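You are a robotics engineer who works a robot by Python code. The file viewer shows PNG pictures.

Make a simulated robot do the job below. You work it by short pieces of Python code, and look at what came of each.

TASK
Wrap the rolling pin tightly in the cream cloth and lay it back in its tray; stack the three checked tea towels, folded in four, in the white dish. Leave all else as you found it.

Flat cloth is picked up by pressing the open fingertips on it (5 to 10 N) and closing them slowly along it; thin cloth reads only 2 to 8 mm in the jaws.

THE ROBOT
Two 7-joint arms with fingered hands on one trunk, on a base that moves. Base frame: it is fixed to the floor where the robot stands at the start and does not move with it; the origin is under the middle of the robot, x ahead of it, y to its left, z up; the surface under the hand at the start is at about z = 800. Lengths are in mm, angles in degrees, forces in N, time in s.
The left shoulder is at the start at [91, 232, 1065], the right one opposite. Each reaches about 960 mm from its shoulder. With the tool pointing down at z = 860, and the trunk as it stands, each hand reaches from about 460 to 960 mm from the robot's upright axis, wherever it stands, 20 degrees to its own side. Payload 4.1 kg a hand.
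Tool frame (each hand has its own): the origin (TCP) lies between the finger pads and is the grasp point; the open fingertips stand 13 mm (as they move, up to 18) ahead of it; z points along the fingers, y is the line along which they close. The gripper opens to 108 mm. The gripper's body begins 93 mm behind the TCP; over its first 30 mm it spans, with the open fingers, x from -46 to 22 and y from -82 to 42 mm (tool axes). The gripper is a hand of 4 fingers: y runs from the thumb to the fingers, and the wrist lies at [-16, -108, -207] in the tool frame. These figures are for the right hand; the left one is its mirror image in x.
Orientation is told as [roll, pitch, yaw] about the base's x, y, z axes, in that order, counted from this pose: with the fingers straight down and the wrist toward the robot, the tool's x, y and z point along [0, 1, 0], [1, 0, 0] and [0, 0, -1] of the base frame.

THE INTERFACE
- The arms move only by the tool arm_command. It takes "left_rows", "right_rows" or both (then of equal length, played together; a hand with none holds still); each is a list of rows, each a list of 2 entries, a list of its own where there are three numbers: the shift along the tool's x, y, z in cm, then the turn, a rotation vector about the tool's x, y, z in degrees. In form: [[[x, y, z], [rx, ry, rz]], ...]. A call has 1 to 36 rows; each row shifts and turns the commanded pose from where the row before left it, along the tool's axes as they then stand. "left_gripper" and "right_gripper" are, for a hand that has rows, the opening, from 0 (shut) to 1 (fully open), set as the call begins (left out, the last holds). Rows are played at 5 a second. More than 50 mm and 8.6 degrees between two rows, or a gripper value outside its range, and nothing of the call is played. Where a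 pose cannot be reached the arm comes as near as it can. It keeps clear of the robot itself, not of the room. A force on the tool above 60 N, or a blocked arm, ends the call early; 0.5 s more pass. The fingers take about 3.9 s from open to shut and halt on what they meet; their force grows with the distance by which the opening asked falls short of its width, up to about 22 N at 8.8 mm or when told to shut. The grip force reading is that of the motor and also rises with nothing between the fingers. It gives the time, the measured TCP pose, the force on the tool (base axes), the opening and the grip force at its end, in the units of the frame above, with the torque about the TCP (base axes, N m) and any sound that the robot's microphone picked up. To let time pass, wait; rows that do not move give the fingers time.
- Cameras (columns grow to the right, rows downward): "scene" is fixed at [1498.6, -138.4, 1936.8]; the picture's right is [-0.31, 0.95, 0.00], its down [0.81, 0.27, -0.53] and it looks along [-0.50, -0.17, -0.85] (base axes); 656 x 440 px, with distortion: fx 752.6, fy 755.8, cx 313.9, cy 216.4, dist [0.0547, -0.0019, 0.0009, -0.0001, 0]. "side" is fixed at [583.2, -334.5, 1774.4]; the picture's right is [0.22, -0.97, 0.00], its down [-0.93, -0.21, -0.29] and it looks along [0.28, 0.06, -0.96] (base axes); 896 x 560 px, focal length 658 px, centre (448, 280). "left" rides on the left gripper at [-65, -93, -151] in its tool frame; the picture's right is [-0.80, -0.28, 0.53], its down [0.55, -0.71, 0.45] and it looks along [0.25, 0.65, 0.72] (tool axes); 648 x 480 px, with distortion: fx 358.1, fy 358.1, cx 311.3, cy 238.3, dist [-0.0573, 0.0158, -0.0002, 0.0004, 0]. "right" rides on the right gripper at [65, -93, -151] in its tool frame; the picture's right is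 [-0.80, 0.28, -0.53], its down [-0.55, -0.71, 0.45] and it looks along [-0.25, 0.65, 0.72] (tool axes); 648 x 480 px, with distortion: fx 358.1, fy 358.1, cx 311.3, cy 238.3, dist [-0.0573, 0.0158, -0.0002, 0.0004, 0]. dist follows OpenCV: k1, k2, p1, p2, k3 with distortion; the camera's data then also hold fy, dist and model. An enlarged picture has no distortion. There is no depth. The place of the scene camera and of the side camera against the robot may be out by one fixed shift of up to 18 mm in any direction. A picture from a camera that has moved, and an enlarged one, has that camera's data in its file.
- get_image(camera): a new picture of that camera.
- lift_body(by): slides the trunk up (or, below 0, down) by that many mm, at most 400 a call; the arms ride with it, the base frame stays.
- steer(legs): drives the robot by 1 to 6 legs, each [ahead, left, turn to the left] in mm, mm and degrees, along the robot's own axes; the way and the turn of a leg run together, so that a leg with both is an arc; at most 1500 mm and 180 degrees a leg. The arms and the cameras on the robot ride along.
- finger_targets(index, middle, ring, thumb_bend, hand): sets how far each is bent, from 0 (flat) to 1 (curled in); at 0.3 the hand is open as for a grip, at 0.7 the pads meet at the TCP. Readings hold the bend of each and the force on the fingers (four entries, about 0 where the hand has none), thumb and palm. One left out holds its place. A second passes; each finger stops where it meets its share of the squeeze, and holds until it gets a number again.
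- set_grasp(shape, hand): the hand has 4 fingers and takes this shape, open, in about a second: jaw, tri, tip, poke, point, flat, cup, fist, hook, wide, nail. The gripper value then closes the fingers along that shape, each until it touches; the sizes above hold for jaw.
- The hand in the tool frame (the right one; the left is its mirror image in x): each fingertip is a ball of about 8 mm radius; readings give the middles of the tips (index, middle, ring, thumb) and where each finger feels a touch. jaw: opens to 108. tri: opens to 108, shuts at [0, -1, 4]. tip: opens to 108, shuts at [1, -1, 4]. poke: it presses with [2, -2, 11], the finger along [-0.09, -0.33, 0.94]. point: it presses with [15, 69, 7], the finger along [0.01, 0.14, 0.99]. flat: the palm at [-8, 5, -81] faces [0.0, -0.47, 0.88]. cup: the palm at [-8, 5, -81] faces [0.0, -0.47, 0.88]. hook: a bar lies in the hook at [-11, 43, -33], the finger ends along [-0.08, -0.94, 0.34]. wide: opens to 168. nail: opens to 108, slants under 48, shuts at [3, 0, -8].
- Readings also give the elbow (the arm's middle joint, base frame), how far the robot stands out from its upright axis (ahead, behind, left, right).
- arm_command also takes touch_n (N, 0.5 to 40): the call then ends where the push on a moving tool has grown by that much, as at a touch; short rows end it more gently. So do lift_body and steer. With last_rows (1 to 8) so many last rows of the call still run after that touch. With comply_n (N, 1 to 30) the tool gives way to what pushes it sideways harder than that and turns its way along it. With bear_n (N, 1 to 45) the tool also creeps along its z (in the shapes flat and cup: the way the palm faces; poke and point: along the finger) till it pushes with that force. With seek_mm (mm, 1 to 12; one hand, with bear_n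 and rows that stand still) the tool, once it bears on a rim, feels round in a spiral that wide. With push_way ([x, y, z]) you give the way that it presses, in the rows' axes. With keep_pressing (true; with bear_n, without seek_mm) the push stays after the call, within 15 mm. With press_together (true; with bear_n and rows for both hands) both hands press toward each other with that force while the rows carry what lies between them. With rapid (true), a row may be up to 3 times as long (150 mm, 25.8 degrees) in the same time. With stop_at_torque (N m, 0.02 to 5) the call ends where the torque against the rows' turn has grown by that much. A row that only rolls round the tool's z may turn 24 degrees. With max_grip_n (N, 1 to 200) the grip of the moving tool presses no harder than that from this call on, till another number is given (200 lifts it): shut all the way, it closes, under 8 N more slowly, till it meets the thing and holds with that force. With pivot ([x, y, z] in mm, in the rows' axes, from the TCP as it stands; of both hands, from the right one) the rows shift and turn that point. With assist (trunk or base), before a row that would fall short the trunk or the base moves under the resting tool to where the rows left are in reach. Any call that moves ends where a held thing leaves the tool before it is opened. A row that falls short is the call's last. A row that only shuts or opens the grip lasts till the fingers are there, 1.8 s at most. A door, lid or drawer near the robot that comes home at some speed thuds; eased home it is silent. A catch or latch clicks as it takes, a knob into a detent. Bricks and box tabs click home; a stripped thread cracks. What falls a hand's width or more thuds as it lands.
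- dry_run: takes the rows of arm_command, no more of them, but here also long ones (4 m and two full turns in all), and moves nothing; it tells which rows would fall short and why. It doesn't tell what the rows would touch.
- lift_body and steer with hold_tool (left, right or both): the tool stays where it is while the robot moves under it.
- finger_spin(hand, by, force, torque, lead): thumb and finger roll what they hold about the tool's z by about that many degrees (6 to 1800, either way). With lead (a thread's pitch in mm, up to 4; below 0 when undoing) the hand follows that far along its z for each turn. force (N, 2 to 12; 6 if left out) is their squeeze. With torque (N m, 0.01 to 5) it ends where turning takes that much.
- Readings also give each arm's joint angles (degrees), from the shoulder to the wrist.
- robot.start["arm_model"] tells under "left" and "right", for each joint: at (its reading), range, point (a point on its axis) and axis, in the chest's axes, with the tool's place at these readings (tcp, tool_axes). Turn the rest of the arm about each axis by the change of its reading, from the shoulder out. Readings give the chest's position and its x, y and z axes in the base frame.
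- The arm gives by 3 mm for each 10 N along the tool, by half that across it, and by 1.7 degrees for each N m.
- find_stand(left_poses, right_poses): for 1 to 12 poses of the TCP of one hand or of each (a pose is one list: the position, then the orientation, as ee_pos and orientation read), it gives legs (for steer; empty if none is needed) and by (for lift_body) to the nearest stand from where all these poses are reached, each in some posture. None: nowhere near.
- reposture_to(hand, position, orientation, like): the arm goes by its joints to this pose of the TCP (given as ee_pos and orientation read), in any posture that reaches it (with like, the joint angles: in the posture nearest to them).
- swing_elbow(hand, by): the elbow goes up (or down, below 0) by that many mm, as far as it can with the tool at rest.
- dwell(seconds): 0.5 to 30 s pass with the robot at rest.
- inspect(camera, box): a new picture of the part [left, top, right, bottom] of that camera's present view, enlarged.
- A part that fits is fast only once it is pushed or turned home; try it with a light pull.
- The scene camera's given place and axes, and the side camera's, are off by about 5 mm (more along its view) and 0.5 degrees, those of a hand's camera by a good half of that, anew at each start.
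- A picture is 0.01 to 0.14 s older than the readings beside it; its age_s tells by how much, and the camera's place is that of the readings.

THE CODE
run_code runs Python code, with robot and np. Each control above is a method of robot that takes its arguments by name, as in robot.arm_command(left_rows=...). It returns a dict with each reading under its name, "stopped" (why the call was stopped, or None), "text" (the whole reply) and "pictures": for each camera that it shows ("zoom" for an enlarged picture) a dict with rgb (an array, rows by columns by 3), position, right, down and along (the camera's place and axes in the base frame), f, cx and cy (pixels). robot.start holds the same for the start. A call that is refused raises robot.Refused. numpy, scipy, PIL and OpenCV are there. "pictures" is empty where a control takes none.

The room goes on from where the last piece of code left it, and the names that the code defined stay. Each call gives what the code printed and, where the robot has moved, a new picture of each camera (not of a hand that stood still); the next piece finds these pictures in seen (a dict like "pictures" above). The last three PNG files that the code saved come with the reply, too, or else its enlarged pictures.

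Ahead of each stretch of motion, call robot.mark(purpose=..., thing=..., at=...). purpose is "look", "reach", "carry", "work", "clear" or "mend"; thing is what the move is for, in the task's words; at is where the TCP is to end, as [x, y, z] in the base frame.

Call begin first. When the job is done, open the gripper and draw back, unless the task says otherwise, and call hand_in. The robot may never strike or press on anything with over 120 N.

Request:
begin()

```text
The code runs in /workdir/runs/start0.
t: 0.0
left_ee_pos: [623.8, 25.6, 1042.4]
left_orientation: [0.1, 0.0, 0.0]
left_ft_force: [0.0, 0.0, 0.0]
left_ft_torque: [0.0, 0.0, 0.0]
left_width: 107.5
left_grasp_force: 0.1
left_shape: jaw
left_bend: [0.3, 0.3, 0.3, 0.3]
left_finger forces: [0.1, 0.0, 0.0, 0.0, 0.0, 0.0]
left_fingertips: [[-9.8, 60.9, 3.9], [9.5, 61.5, 3.6], [27.8, 62.2, 0.1], [7.1, -61.5, 2.5]]
left_joint angles: [101.6, 46.1, -63.6, 91.9, -105.6, 91.1, -113.6]
left_elbow: [430.0, 360.0, 1193.0]
right_ee_pos: [501.0, -451.7, 939.6]
right_orientation: [0.1, 0.1, 0.0]
right_ft_force: [0.0, 0.0, 0.0]
right_ft_torque: [0.0, 0.0, 0.0]
right_width: 108.0
right_grasp_force: 0.1
right_shape: jaw
right_bend: [0.3, 0.3, 0.3, 0.3]
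right_finger forces: [0.0, 0.0, 0.0, 0.0, 0.0, 0.0]
right_fingertips: [[8.4, 61.0, 4.3], [-9.6, 62.9, 3.8], [-28.3, 61.8, 0.3], [-7.4, -61.6, 2.4]]
right_joint angles: [11.6, 73.9, 16.3, 133.5, 70.8, -93.5, 40.1]
right_elbow: [145.0, -606.0, 952.0]
trunk travel left (down, up): [-546.0, 394.0]
robot x, y, heading: [-3.2, -2.4, 0.1]
stands out: [710.0, 290.0, 430.0, 690.0]
chest position: [3.8, -1.6, 1039.5]
chest axes: [[1.0, 0.0, -0.0036], [0.0, 1.0, 0.0015], [0.0036, -0.0015, 1.0]]
at 0 s; pictures: scene, right, left, side
```

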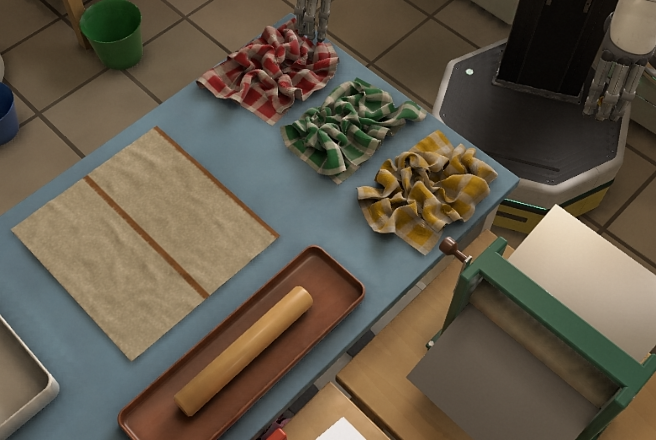

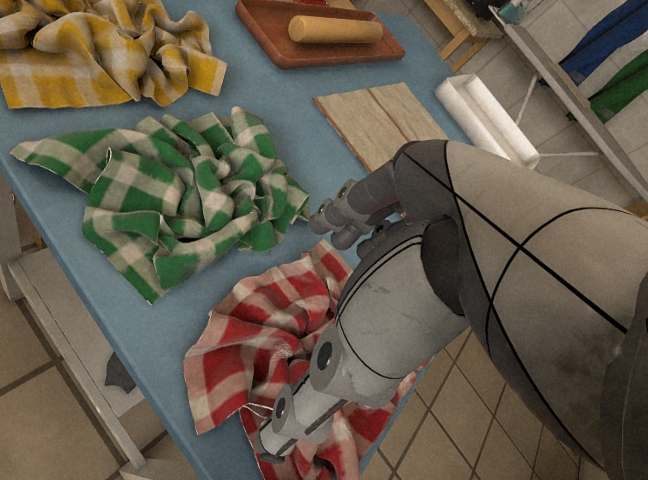

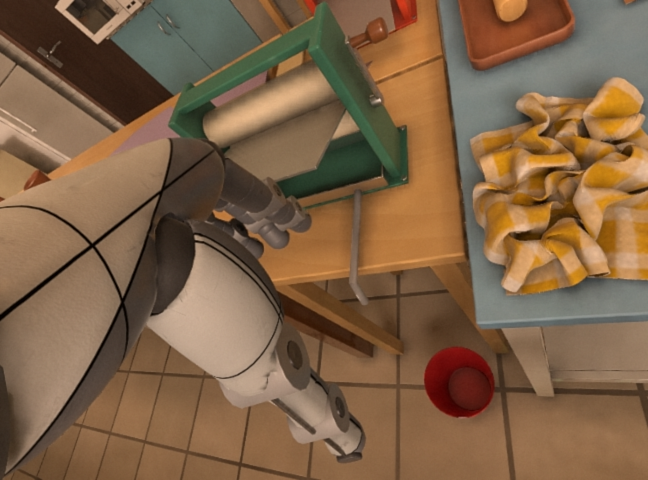

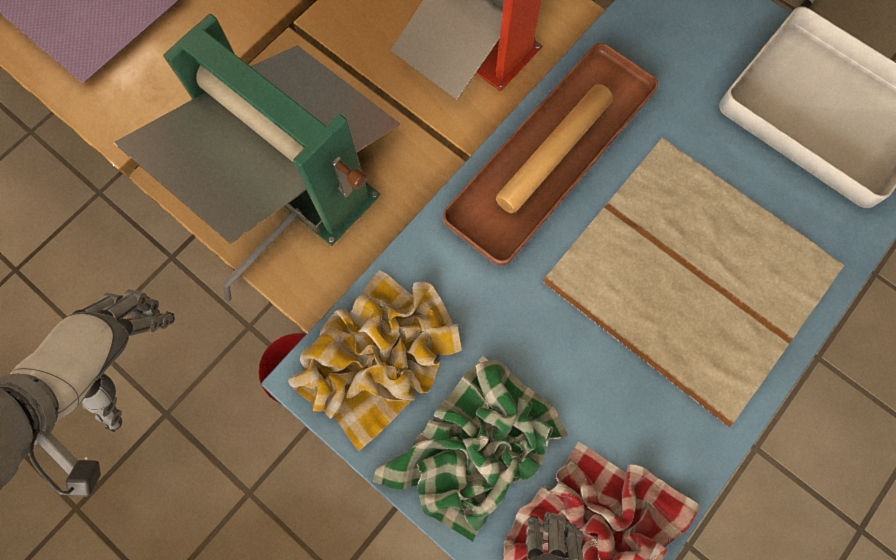

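```python
import numpy as np, cv2, json
from PIL import Image
S=robot.start
print([k for k in S.keys()])
for c,p in S['pictures'].items():
    print(c,{k:(v if k!='rgb' else v.shape) for k,v in p.items()})
print(S['arm_model'])
print(S['text'])
```

```text
['stopped', 'text', 't', 'left_ee_pos', 'left_orientation', 'left_ft_force', 'left_ft_torque', 'left_width', 'left_grasp_force', 'left_shape', 'left_bend', 'left_finger forces', 'left_fingertips', 'left_joint angles', 'left_elbow', 'right_ee_pos', 'right_orientation', 'right_ft_force', 'right_ft_torque', 'right_width', 'right_grasp_force', 'right_shape', 'right_bend', 'right_finger forces', 'right_fingertips', 'right_joint angles', 'right_elbow', 'trunk travel left (down, up)', 'robot x, y, heading', 'stands out', 'chest position', 'chest axes', 'pictures', 'arm_model']
scene {'position': array([1498.6, -138.4, 1936.8]), 'right': array([-0.3123,  0.95  ,  0.    ]), 'down': array([ 0.8062,  0.265 , -0.529 ]), 'along': array([-0.5025, -0.1652, -0.8486]), 'f': 752.6, 'cx': 313.9, 'cy': 216.4, 'fy': 755.8, 'dist': array([ 0.0547, -0.0019,  0.0009, -0.0001,  0.    ]), 'model': 'radial', 'age_s': 0.104, 'rgb': (440, 656, 3)}
right {'position': array([ 407.1, -387.2, 1091.5]), 'right': array([ 0.2863, -0.7973,  0.5313]), 'down': array([-0.7061, -0.5505, -0.4455]), 'along': array([ 0.6477, -0.2475, -0.7206]), 'f': 358.1, 'cx': 311.3, 'cy': 238.3, 'fy': 358.1, 'dist': array([-0.0573,  0.0158, -0.0002,  0.0004,  0.    ]), 'model': 'radial', 'age_s': 0.107, 'rgb': (480, 648, 3)}
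left {'position': array([ 530.8,  -40. , 1192.6]), 'right': array([-0.2825, -0.798 , -0.5324]), 'down': array([-0.7076,  0.5481, -0.4459]), 'along': array([ 0.6477,  0.2507, -0.7195]), 'f': 358.1, 'cx': 311.3, 'cy': 238.3, 'fy': 358.1, 'dist': array([-0.0573,  0.0158, -0.0002,  0.0004,  0.    ]), 'model': 'radial', 'age_s': 0.099, 'rgb': (480, 648, 3)}
side {'position': array([ 583.2, -334.5, 1774.4]), 'right': array([ 0.223 , -0.9748,  0.    ]), 'down': array([-0.933 , -0.2134, -0.2898]), 'along': array([ 0.2825,  0.0646, -0.9571]), 'f': 658.0, 'cx': 448.0, 'cy': 280.0, 'age_s': 0.1, 'rgb': (560, 896, 3)}
{'left': {'at': [101.64, 46.12, -63.63, 91.85, -105.63, 91.13, -113.57], 'range': [[-66.0, 170.0], [-23.0, 147.0], [-147.0, 147.0], [2.0, 144.0], [-164.0, 164.0], [-115.0, 115.0], [-172.0, 172.0]], 'point': [[66.2, 167.3, 0.3], [87.5, 233.2, 25.2], [185.8, 280.3, 61.3], [425.8, 361.8, 154.0], [485.4, 277.1, 191.6], [506.6, 45.3, 213.7], [540.0, 45.3, 170.0]], 'axis': [[0.0011, -0.9558, -0.294], [-0.2052, -0.288, 0.9354], [-0.8561, -0.4104, -0.3142], [0.3945, -0.1263, -0.9102], [-0.306, 0.9159, -0.2597], [0.7281, 0.4009, 0.556], [-0.6072, 0.001, 0.7945]], 'slides': [False, False, False, False, False, False, False], 'tcp': [616.3, 28.9, 7.5], 'tool_axes': [[-0.0003, 1.0, -0.0015], [1.0, 0.0003, 0.0068], [0.0068, -0.0015, -1.0]]}, 'right': {'at': [11.56, 73.86, 16.28, 133.51, 70.84, -93.5, 40.05], 'range': [[-66.0, 170.0], [-23.0, 147.0], [-147.0, 147.0], [2.0, 144.0], [-164.0, 164.0], [-115.0, 115.0], [-172.0, 172.0]], 'point': [[66.2, -164.1, 0.8], [70.6, -237.5, 1.3], [83.4, -347.5, -29.1], [141.3, -604.9, -86.0], [223.4, -559.3, -28.4], [384.8, -464.6, 111.7], [418.2, -464.7, 68.0]], 'axis': [[-0.0011, -0.9549, 0.297], [-0.979, -0.0595, -0.1949], [0.1111, -0.9577, -0.2655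], [-0.4385, -0.2869, 0.8517], [0.5703, 0.6436, 0.5105], [0.5122, -0.7645, 0.3915], [0.6062, -0.0012, -0.7953]], 'slides': [False, False, False, False, False, False, False], 'tcp': [494.2, -448.8, -94.7], 'tool_axes': [[-0.0005, 1.0, -0.0019], [1.0, 0.0005, 0.0054], [0.0055, -0.0019, -1.0]]}}
t: 0.0
left_ee_pos: [623.8, 25.6, 1042.4]
left_orientation: [0.1, 0.0, 0.0]
left_ft_force: [0.0, 0.0, 0.0]
left_ft_torque: [0.0, 0.0, 0.0]
left_width: 107.5
left_grasp_force: 0.1
left_shape: jaw
left_bend: [0.3, 0.3, 0.3, 0.3]
left_finger forces: [0.1, 0.0, 0.0, 0.0, 0.0, 0.0]
left_fingertips: [[-9.8, 60.9, 3.9], [9.5, 61.5, 3.6], [27.8, 62.2, 0.1], [7.1, -61.5, 2.5]]
left_joint angles: [101.6, 46.1, -63.6, 91.9, -105.6, 91.1, -113.6]
left_elbow: [430.0, 360.0, 1193.0]
right_ee_pos: [501.0, -451.7, 939.6]
right_orientation: [0.1, 0.1, 0.0]
right_ft_force: [0.0, 0.0, 0.0]
right_ft_torque: [0.0, 0.0, 0.0]
right_width: 108.0
right_grasp_force: 0.1
right_shape: jaw
right_bend: [0.3, 0.3, 0.3, 0.3]
right_finger forces: [0.0, 0.0, 0.0, 0.0, 0.0, 0.0]
right_fingertips: [[8.4, 61.0, 4.3], [-9.6, 62.9, 3.8], [-28.3, 61.8, 0.3], [-7.4, -61.6, 2.4]]
right_joint angles: [11.6, 73.9, 16.3, 133.5, 70.8, -93.5, 40.1]
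right_elbow: [145.0, -606.0, 952.0]
trunk travel left (down, up): [-546.0, 394.0]
robot x, y, heading: [-3.2, -2.4, 0.1]
stands out: [710.0, 290.0, 430.0, 690.0]
chest position: [3.8, -1.6, 1039.5]
chest axes: [[1.0, 0.0, -0.0036], [0.0, 1.0, 0.0015], [0.0036, -0.0015, 1.0]]
at 0 s; pictures: none, as the robot has not moved
```

```python
lib = r'''
import numpy as np, cv2
from PIL import Image, ImageDraw
from scipy.spatial.transform import Rotation as Rot
def Kd(p):
    K=np.array([[p['f'],0,p['cx']],[0,p.get('fy',p['f']),p['cy']],[0,0,1.]])
    d=np.array(p.get('dist',np.zeros(5)),float) if p.get('dist',None) is not None else np.zeros(5)
    return K,d
def Rc(p): return np.array([p['right'],p['down'],p['along']],float)
def ray(p,uv):
    K,d=Kd(p)
    n=cv2.undistortPoints(np.array(uv,float).reshape(-1,1,2),K,d).reshape(-1,2)
    v=np.c_[n,np.ones(len(n))]@Rc(p)
    v/=np.linalg.norm(v,axis=1)[:,None]
    return v if np.ndim(uv)>1 else v[0]
def onz(p,uv,z):
    v=ray(p,uv); o=np.array(p['position'],float)
    t=(z-o[2])/v[...,2]
    return o+ (v*t[...,None] if np.ndim(uv)>1 else v*t)
def proj(p,P):
    P=np.asarray(P,float); sh=P.shape[:-1]
    c=(P.reshape(-1,3)-np.array(p['position'],float))@Rc(p).T
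    K,d=Kd(p)
    x=c[:,0]/c[:,2];y=c[:,1]/c[:,2];r2=x*x+y*y
    f=1+d[0]*r2+d[1]*r2*r2+d[4]*r2**3
    xd=x*f+2*d[2]*x*y+d[3]*(r2+2*x*x); yd=y*f+d[2]*(r2+2*y*y)+2*d[3]*x*y
    uv=np.c_[K[0,0]*xd+K[0,2],K[1,1]*yd+K[1,2]]
    uv[(c[:,2]<=1)|(r2>3)]=-1e4
    return uv.reshape(sh+(2,))
def tri(obs):
    A=np.zeros((3,3));b=np.zeros(3);L=[]
    for p,uv in obs:
        v=ray(p,uv);o=np.array(p['position'],float);M=np.eye(3)-np.outer(v,v);A+=M;b+=M@o;L.append((M,o))
    X=np.linalg.solve(A,b)
    return X,[round(float(np.linalg.norm(M@(X-o))),1) for M,o in L]
def save(a,name,scale=1):
    im=Image.fromarray(np.asarray(a).astype(np.uint8))
    if scale!=1: im=im.resize((int(im.width*scale),int(im.height*scale)),Image.BICUBIC)
    im.save(name)
'''
open('/workdir/lib1.py','w').write(lib)
exec(lib)
P0=S['pictures']
pairs={'c_a':((157,126),(731,425)),'c_b':((279,235),(544,281)),'c_c':((132,361),(663,138)),'c_d':((11,230),(843,266)),'tabcorner':((521,181),(261,384))}
for k,(a,b) in pairs.items():
    print(k,tri([(P0['scene'],a),(P0['side'],b)]))
```

```text
c_a (array([ 742.80701696, -702.04428446,  825.70384811]), [5.3, 5.3])
c_b (array([ 893.70718174, -406.33152957,  822.56356543]), [5.7, 5.7])
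c_c (array([1175.95773919, -549.79456587,  818.43025324]), [6.7, 6.7])
c_d (array([1022.14778472, -850.06755898,  814.17237659]), [4.9, 4.9])
tabcorner (array([650.16485313, -32.72260752, 815.53899989]), [7.3, 7.3])
at 0 s; pictures: none, as the robot has not moved
```

```python
r=robot.inspect(camera='side',box=[270,250,490,470]); save(r['pictures']['zoom']['rgb'],'a.png'); print({k:(v if k!='rgb' else v.shape) for k,v in r['pictures']['zoom'].items()})
r=robot.inspect(camera='side',box=[360,340,580,560]); save(r['pictures']['zoom']['rgb'],'b.png')
r=robot.inspect(camera='scene',box=[180,0,360,140]); save(r['pictures']['zoom']['rgb'],'c.png')
```

```text
{'position': array([ 583.2, -334.5, 1774.4]), 'right': array([ 0.223 , -0.9748,  0.    ]), 'down': array([-0.933 , -0.2134, -0.2898]), 'along': array([ 0.2825,  0.0646, -0.9571]), 'f': 1674.9, 'cx': 621.1, 'cy': 76.4, 'age_s': 0.1, 'rgb': (560, 896, 3)}
at 0 s; pictures: a.png, b.png, c.png
```

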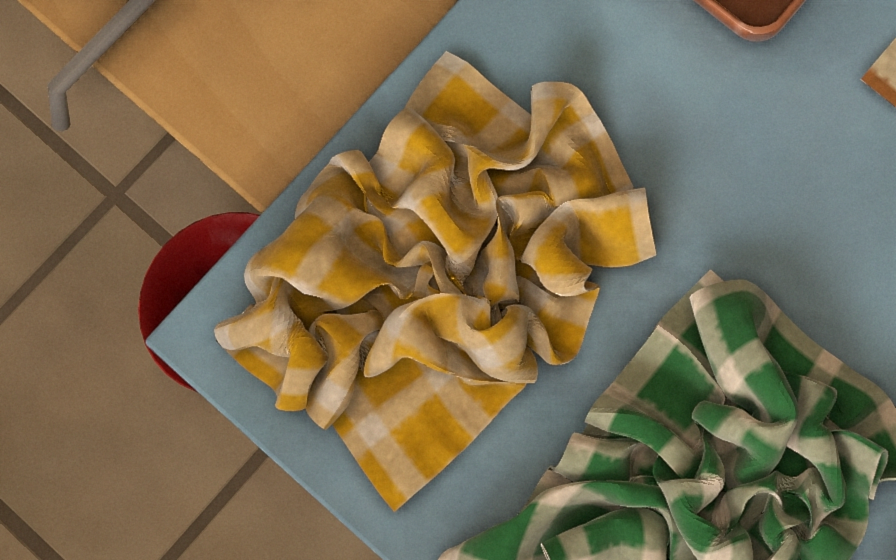

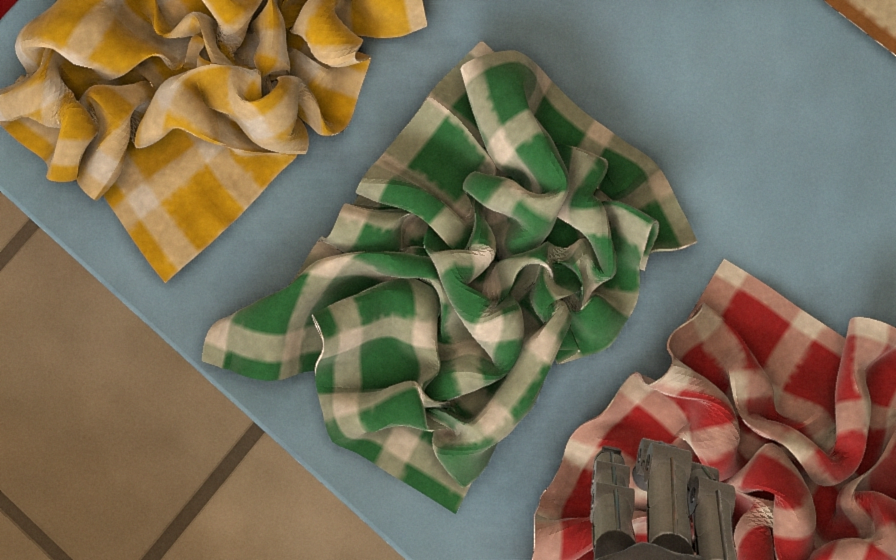

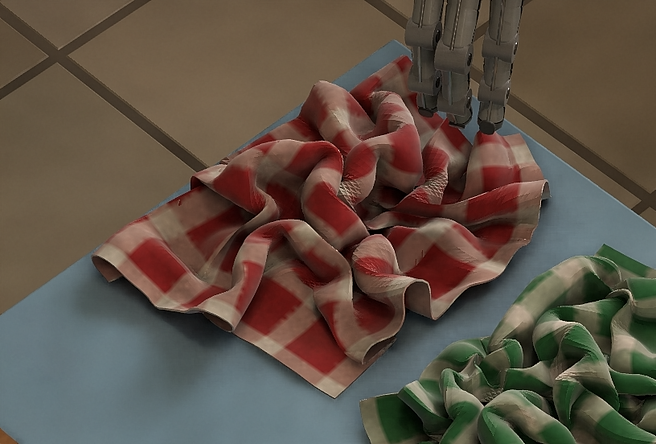

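```python
def Z(cam,box):
    return robot.inspect(camera=cam,box=box)['pictures']['zoom']
zs=Z('side',[530,120,860,440]); save(zs['rgb'],'a.png')
zr=Z('right',[230,0,560,200]); save(zr['rgb'],'b.png',1.4)
zc=Z('scene',[0,110,390,440]); save(zc['rgb'],'c.png',1.4)
```

```text
at 0 s; pictures: a.png, b.png, c.png
```

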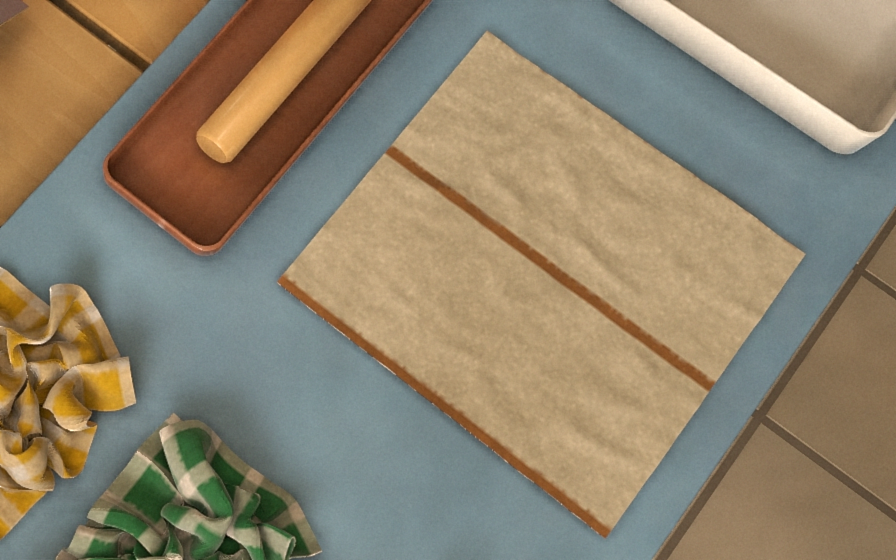

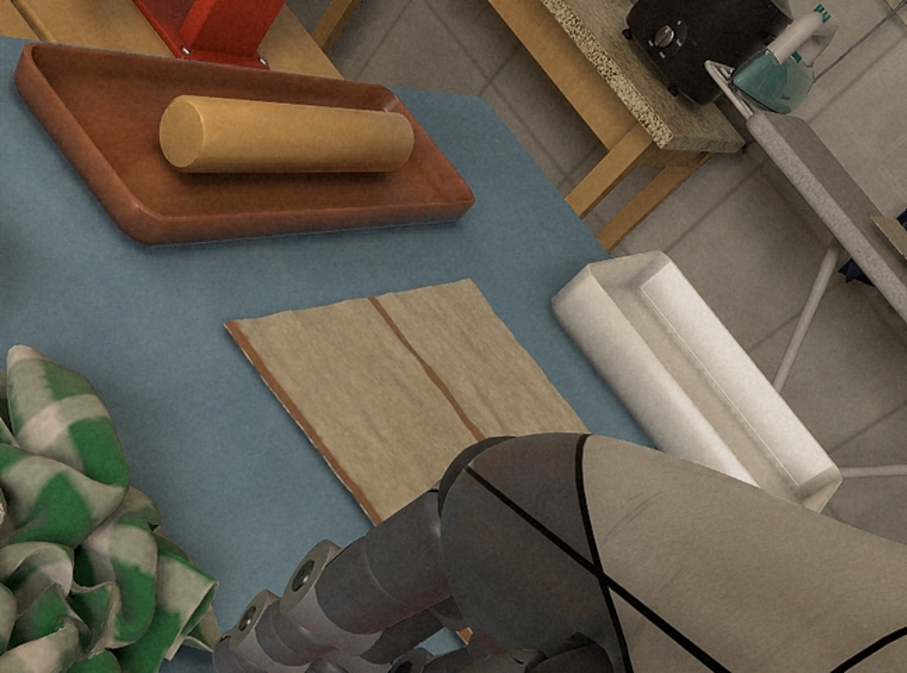

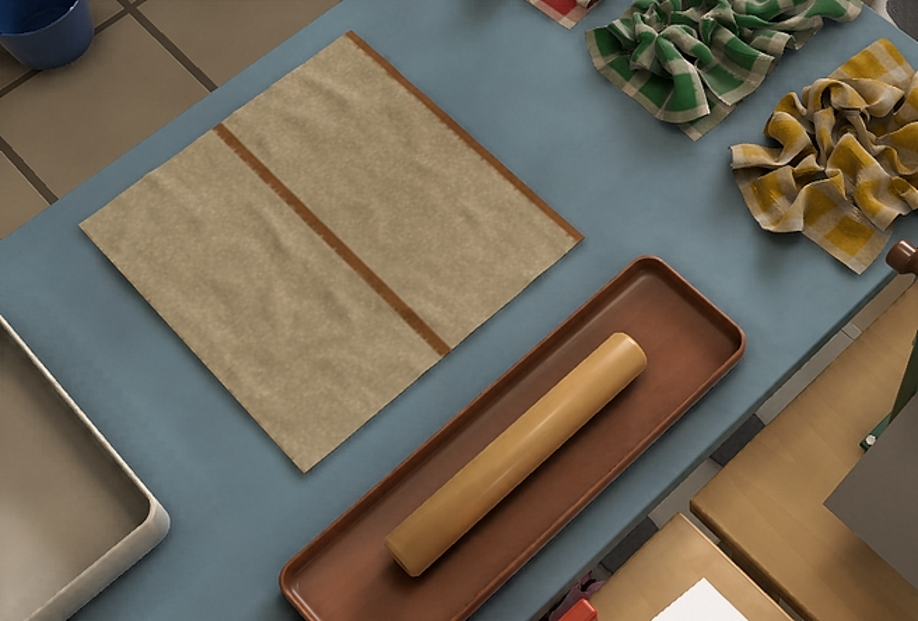

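```python
zl=Z('left',[430,60,648,340]); save(zl['rgb'],'a.png',1.4)
zr2=Z('right',[0,0,330,320]); save(zr2['rgb'],'b.png',1.4)
zc2=Z('scene',[270,60,530,270]); save(zc2['rgb'],'c.png',1.4)
zs2=Z('side',[250,260,600,560])
```

```text
at 0 s; pictures: a.png, b.png, c.png
```

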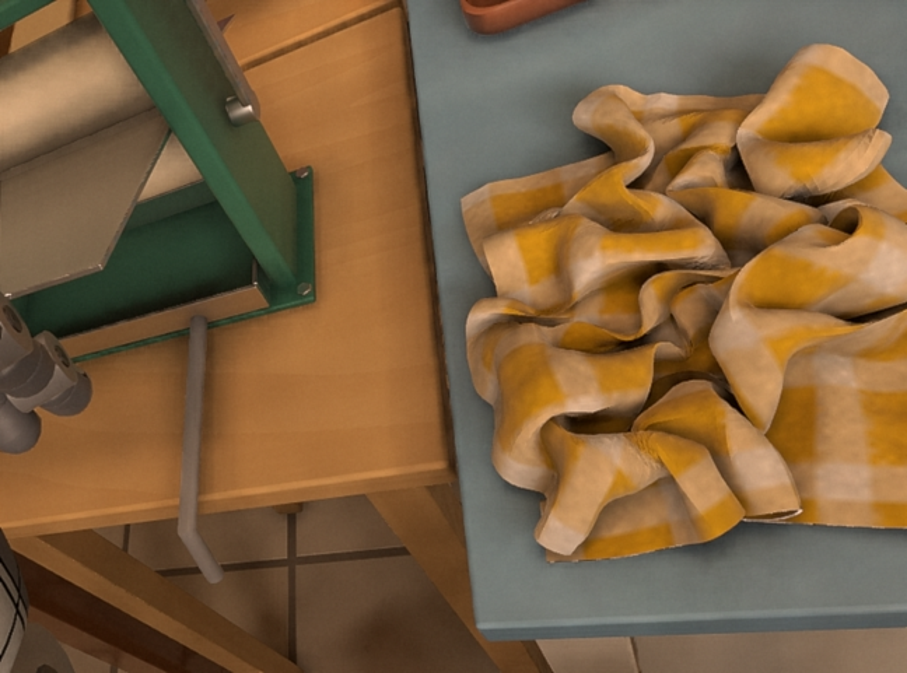

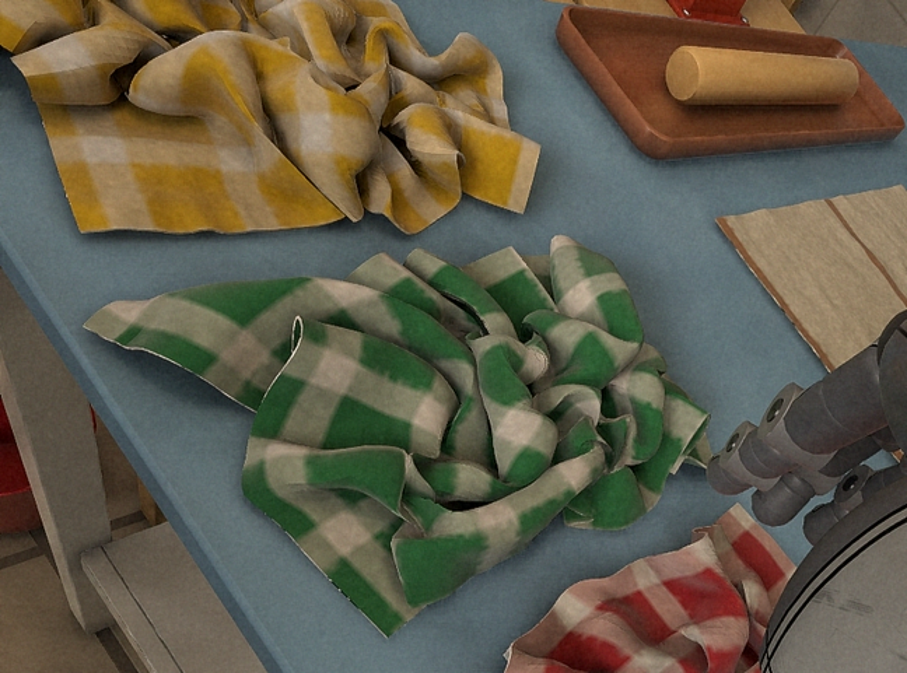

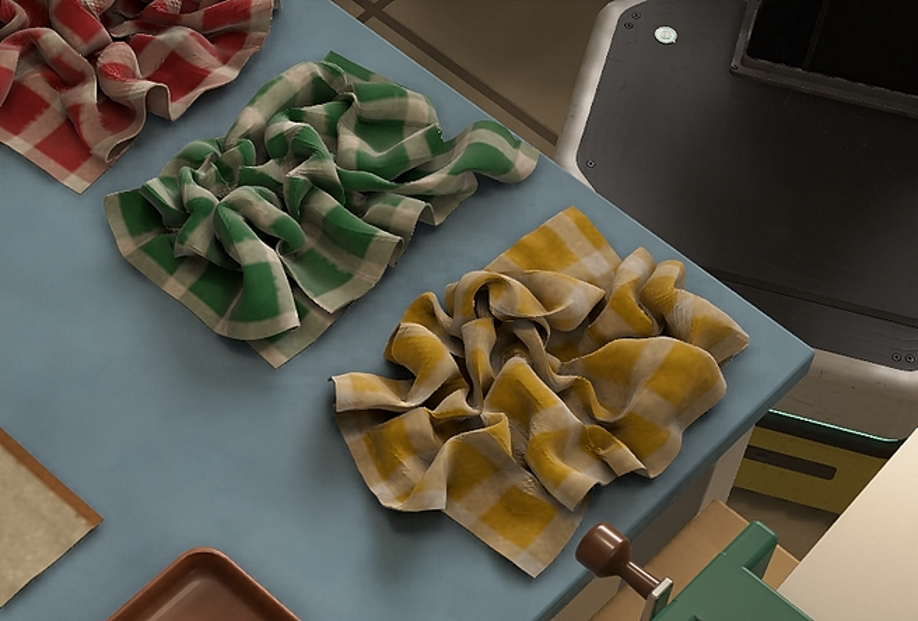

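```python
save(zs2['rgb'],'a.png',1.4)
zs3=Z('side',[690,0,896,220]); save(zs3['rgb'],'b.png')
zs4=Z('side',[430,30,680,280]); save(zs4['rgb'],'c.png')
```

```text
at 0 s; pictures: a.png, b.png, c.png
```

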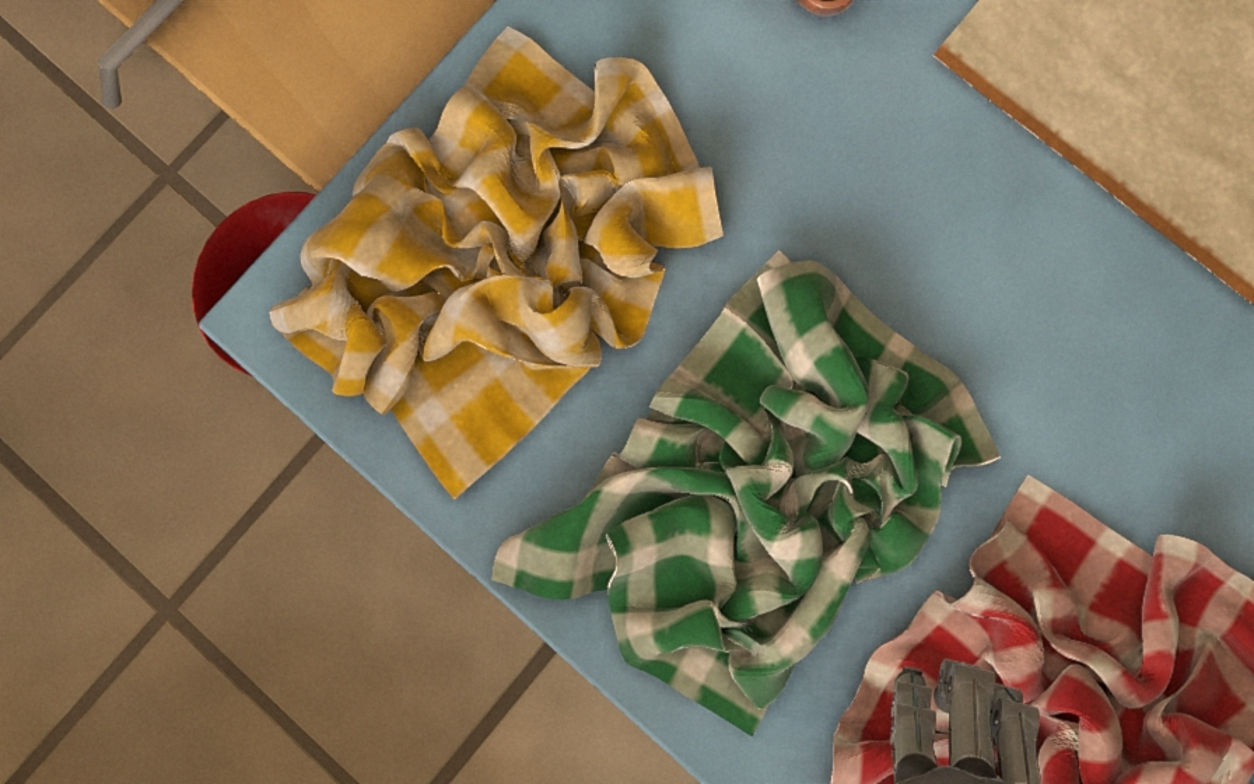

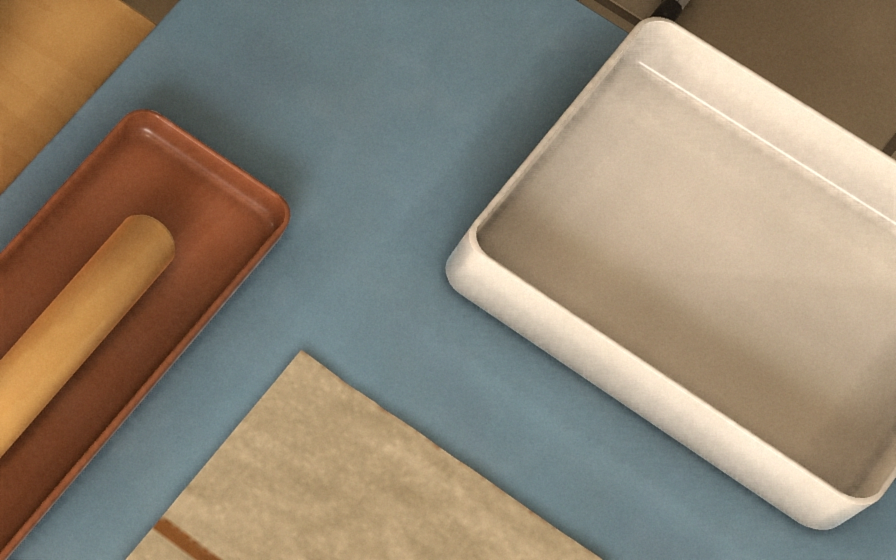

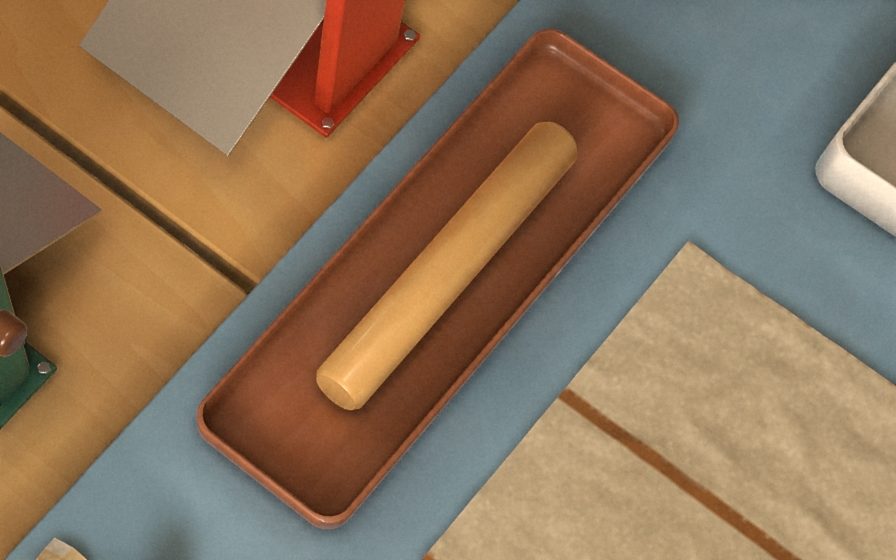

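```python
from scipy.optimize import least_squares
k=1/1.4
def s(a,b): return (a*k,b*k)
obs={
 'cb':[('side',zs,(277,281)),('right',zr,s(223.5,324)),('scene',zc,s(584,237))],
 'cc':[('side',zs,(487,30)),('right',zr,s(470,278)),('scene',zc,s(304,473))],
 'cd':[('side',zs,(806,254)),('scene',zc,s(79,225))],
 'ca':[('side',zs,(607,538)),('scene',zc,s(350,30))],
 'ml':[('side',zs,(389,149)),('right',zr,s(372,297)),('scene',zc,s(445,353))],
 'mr':[('side',zs,(713,388)),('scene',zc,s(217,127))],
 'tc':[('side',zs2,s(199,324)),('scene',zc2,s(815,351)),('left',zl,s(477,627))],
 'y1':[('side',zs2,s(455,499)),('scene',zc2,s(573,205)),('right',zr2,s(80,233))],
 'y2':[('side',zs2,s(508,26)),('scene',zc2,s(535,578)),('left',zl,s(461,199))],
 'g1':[('side',zs2,s(754,737)),('scene',zc2,s(331,50)),('right',zr2,s(388,638))],
 'g2':[('side',zs2,s(1000,458)),('scene',zc2,s(105,196))],
 'r1':[('side',zs2,s(1029,475)),('scene',zc2,s(81,194)),('right',zr2,s(739,503))],
 'g3':[('side',zs2,s(779,250)),('scene',zc2,s(277,368))],
 'pinend':[('side',zs4,(340,392)),('right',zr,s(181,134))],
}
names=list(obs); cams=['side','scene','right','left']
def corr(p,c):
    q=dict(p); R=Rot.from_rotvec(np.radians(c[3:6])).as_matrix()
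    q['position']=np.array(p['position'])+c[:3]
    for kk in ('right','down','along'): q[kk]=R@np.array(p[kk])
    return q
flat=['cb','cc','cd','ca','ml','mr','y1','y2','g1','g2','r1','g3']
def res(x):
    C={c:x[6*i:6*i+6].copy() for i,c in enumerate(cams)}
    sh=x[24:27]; zt=x[27]; X=x[28:].reshape(-1,3)
    r=[]
    for c in cams:
        sp,sa=(4,0.4) if c in('side','scene') else (2,0.22)
        r+=list(C[c][:3]/sp)+list(C[c][3:]/sa)
    r+=list(sh/9)
    C['side'][:3]+=sh;C['scene'][:3]+=sh
    for i,n in enumerate(names):
        for c,p,uv in obs[n]:
            r+=list((proj(corr(p,C[c]),X[i])-np.array(uv)+0.0)/1.0)
        if n in flat: r.append((X[i,2]-zt-2)/1.5)
        if n=='tc': r.append((X[i,2]-zt)/1.5)
    return np.array(r)
X0=np.array([tri([(p,uv) for c,p,uv in obs[n]])[0] for n in names])
x0=np.r_[np.zeros(27),800,X0.ravel()]
sol=least_squares(res,x0)
np.set_printoptions(precision=1,suppress=True,linewidth=160)
x=sol.x
print(np.round(x[:24].reshape(4,6),2).tolist(),x[24:28],sol.cost)
cov=np.linalg.inv(sol.jac.T@sol.jac); print('sd',np.sqrt(np.diag(cov))[24:34])
for n,X in zip(names,x[28:].reshape(-1,3)): print(n,X)
print(sol.fun[27:])
CC={'side':x[0:6].copy(),'scene':x[6:12].copy(),'right':np.zeros(6),'left':np.zeros(6)}
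CC['side'][:3]+=x[24:27];CC['scene'][:3]+=x[24:27]
```

```text
[[0.28, -0.58, -0.79, 0.03, -0.01, 0.35], [0.38, 0.88, -0.39, -0.39, -0.49, 0.17], [0.53, -0.58, 1.07, 0.05, -0.11, -0.3], [-0.7, 0.51, -0.77, 0.06, 0.11, 0.04]] [  3.3   1.5  -6.  801.8] 17.560155561608447
sd [4.8 4.4 5.1 2.9 2.9 2.2 3.  4.1 3.  3.1]
cb [ 903.1 -407.5  803.5]
cc [1188.9 -552.3  804.3]
cd [1034.4 -855.5  803.5]
ca [ 749.2 -711.7  803.5]
ml [1049.8 -482.8  803.8]
mr [ 895.3 -786.   802.8]
tc [654.7 -36.1 800.9]
y1 [ 595.4 -202.1  805.1]
y2 [ 862.9 -160.   803.9]
g1 [ 515.1 -385.7  803.3]
g2 [ 683.2 -485.3  807.5]
r1 [ 679.8 -503.1  802.7]
g3 [ 769.6 -343.6  803.1]
pinend [1004.3 -327.9  824.2]
[ 0.5  0.4  0.1 -0.4  0.5  0.4 -0.2  0.3  0.4 -0.2 -0.2  0.1  0.4  0.3 -0.4 -0.1 -0.5 -0.5 -0.2  0.2 -0.2  0.4 -0.2 -0.2  0.7 -0.3 -0.2  0.1  0.9 -0.1 -0.1
 -0.3 -0.4 -0.4 -1.  -0.7  0.1 -0.4  0.2 -0.5  0.1 -0.  -0.6  0.4  0.3 -0.3  0.8 -0.4 -0.1  0.8  0.1 -0.2 -0.1 -0.1 -0.   0.2  0.1 -0.3 -0.1 -0.1 -0.3  0.2
  0.  -0.4 -0.1  1.4 -0.2  2.1  2.4  0.2 -0.4 -0.2 -0.8 -0.5 -0.3 -0.7 -0.  -0.3  0.  -0.4 -0.5 -1.2 -0.1  1.3  0.6]
at 0 s; pictures: none, as the robot has not moved
```

```python
ZT=801.0
def fix(p,cam): return corr(p,CC[cam])
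ps=fix(P0['side'],'side')
for uv in [(261,384),(465,160),(605,8),(455,560),(690,550),(896,255),(775,0)]:
    print(uv,onz(ps,uv,ZT))
pc=fix(P0['scene'],'scene')
for uv in [(521,181),(0,216),(290,14),(255,438)]:
    print(uv,onz(pc,uv,ZT))
pr=fix(zr,'right')
for uv in [s(482,97),s(600,243),s(0,37)]:
    print(uv,onz(pr,uv,ZT))
```

```text
(261, 384) [654.3 -35.9 801. ]
(465, 160) [1076.6 -246.4  801. ]
(605, 8) [1420.5 -420.1  801. ]
(455, 560) [ 486.9 -366.5  801. ]
(690, 550) [ 572.7 -675.9  801. ]
(896, 255) [1070.6 -933.9  801. ]
(775, 0) [1505.7 -709.   801. ]
(521, 181) [659.7 -33.5 801. ]
(0, 216) [1015.7 -888.6  801. ]
(290, 14) [ 389.6 -569.2  801. ]
(255, 438) [1238.8 -326.6  801. ]
(344.2857142857143, 69.28571428571429) [1574.8 -504.8  801. ]
(428.57142857142856, 173.57142857142858) [1492.9 -685.2  801. ]
(0.0, 26.42857142857143) [ 991.  -212.1  801. ]
at 0 s; pictures: none, as the robot has not moved
```

```python
TH=np.radians(-26.7); TO=np.array([655.,-36.,0])
RT=Rot.from_euler('z',TH).as_matrix()
def T2B(p):
    p=np.array(p,float); q=p@RT.T+TO; q[...,2]+=ZT; return q
def B2T(p):
    p=np.array(p,float).copy(); p[...,2]-=ZT; return (p-TO)@RT
def ortho(p,ur,vr,h=0,sc=1.0,grid=50,name=None,pts=None):
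    # picture: up = +u, left = +v
    us=np.arange(ur[1],ur[0],-1/sc); vs=np.arange(vr[1],vr[0],-1/sc)
    U,V=np.meshgrid(us,vs,indexing='ij')
    uv=proj(p,T2B(np.stack([U,V,np.full_like(U,h)],-1))).astype(np.float32)
    im=cv2.remap(np.ascontiguousarray(p['rgb']),uv[...,0],uv[...,1],cv2.INTER_CUBIC)
    I=Image.fromarray(im); D=ImageDraw.Draw(I,'RGBA')
    if grid:
        for u in range(int(np.ceil(ur[0]/grid))*grid,int(ur[1]),grid):
            y=(ur[1]-u)*sc; D.line([(0,y),(I.width,y)],fill=(255,255,255,70)); D.text((2,y),str(u),fill=(255,255,0,255))
        for v in range(int(np.ceil(vr[0]/grid))*grid,int(vr[1]),grid):
            xx=(vr[1]-v)*sc; D.line([(xx,0),(xx,I.height)],fill=(255,255,255,70)); D.text((xx+2,2),str(v),fill=(255,255,0,255))
    if pts is not None:
        for q in pts:
            xx=(vr[1]-q[1])*sc;y=(ur[1]-q[0])*sc; D.ellipse([xx-3,y-3,xx+3,y+3],outline=(255,0,255,255))
    if name: I.save(name)
    return I
ortho(ps,(-100,1150),(-750,400),name='a.png',sc=0.9)
ortho(pc,(-100,1150),(-750,400),name='b.png',sc=0.9)
for n,X in zip(names,x[28:].reshape(-1,3)): print(n,B2T(X))
print('robot',B2T([0,0,0]))
```

```text
cb [ 388.5 -220.4    2.5]
cc [ 708.9 -221.4    3.3]
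cd [ 707.2 -561.6    2.5]
ca [ 387.8 -561.3    2.5]
ml [ 553.4 -221.7    2.8]
mr [ 551.7 -562.     1.8]
tc [-0.2 -0.2 -0.1]
y1 [  21.4 -175.2    4.1]
y2 [241.4 -17.4   2.9]
g1 [  32.1 -375.3    2.3]
g2 [ 227.1 -388.7    6.5]
r1 [ 232.  -406.1    1.7]
g3 [ 240.5 -223.3    2.1]
pinend [ 443.2 -103.8   23.2]
robot [-601.3 -262.1 -801. ]
at 0 s; pictures: a.png, b.png
```

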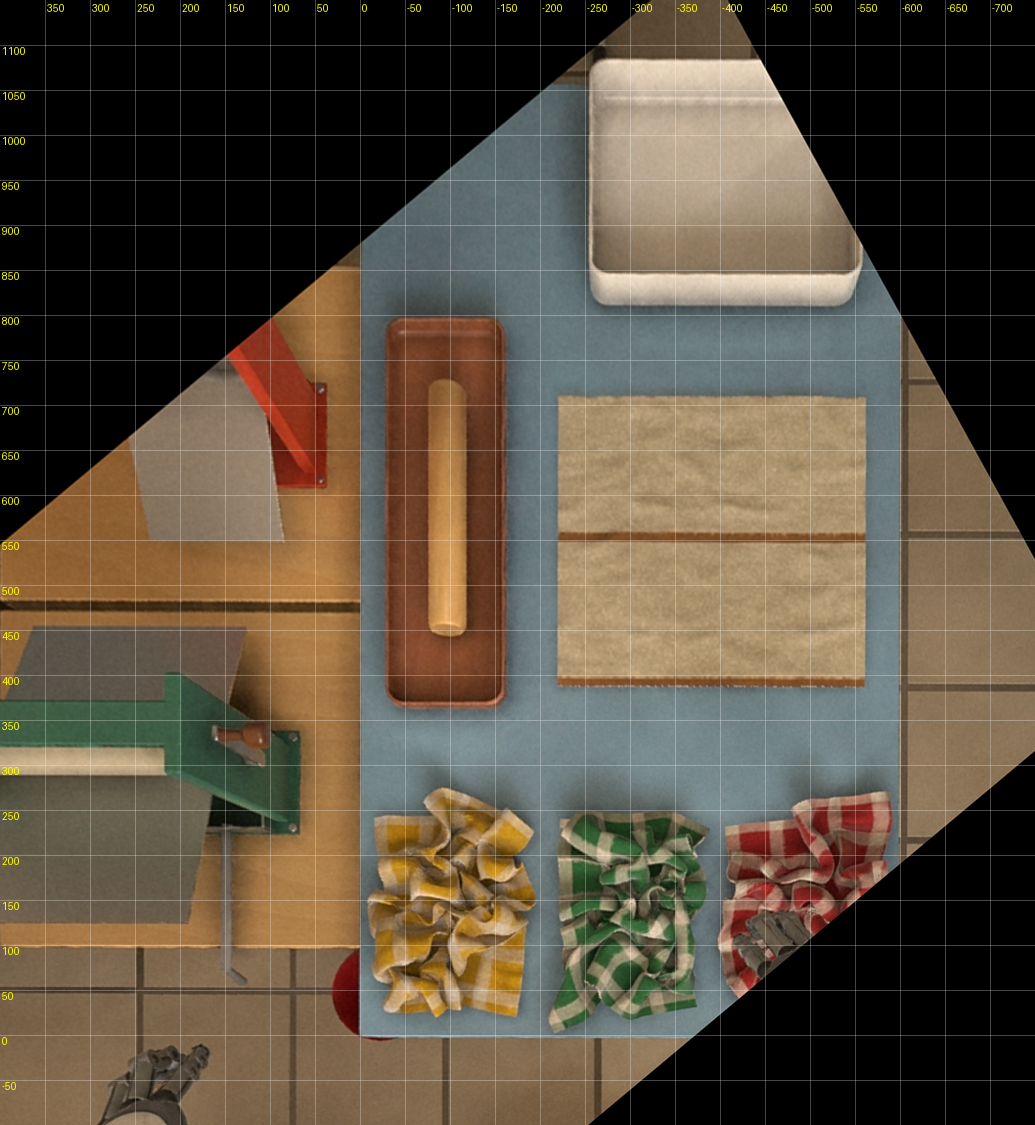

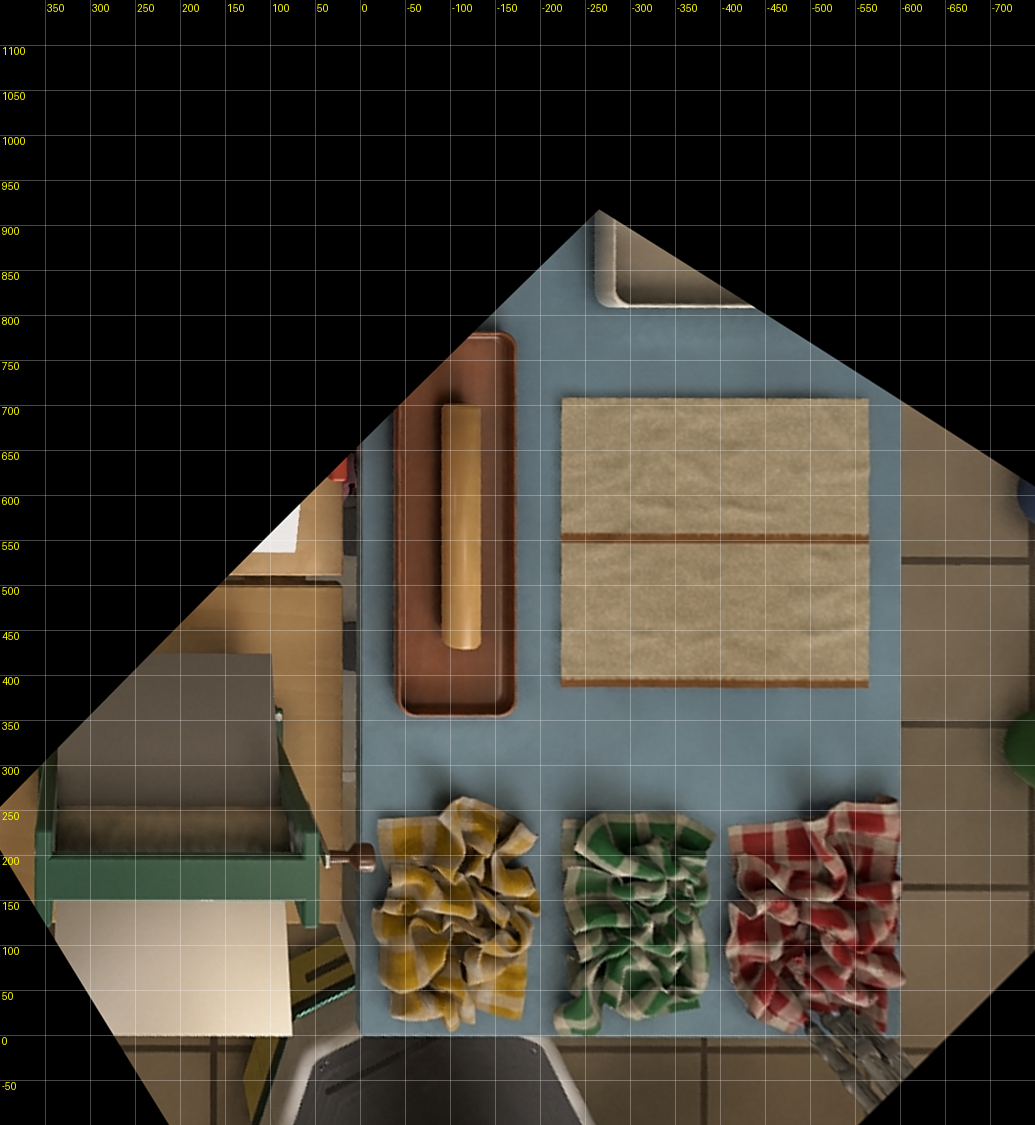

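```python
ortho(pc,(-1200,1600),(-2200,600),h=-801,name='a.png',sc=0.35,grid=200)
ortho(fix(P0['right'],'right'),(-1200,2000),(-2600,600),h=-801,name='b.png',sc=0.3,grid=200)
ortho(ps,(-1200,1600),(-2200,600),h=-801,name='c.png',sc=0.35,grid=200)
```

```text
at 0 s; pictures: a.png, b.png, c.png
```

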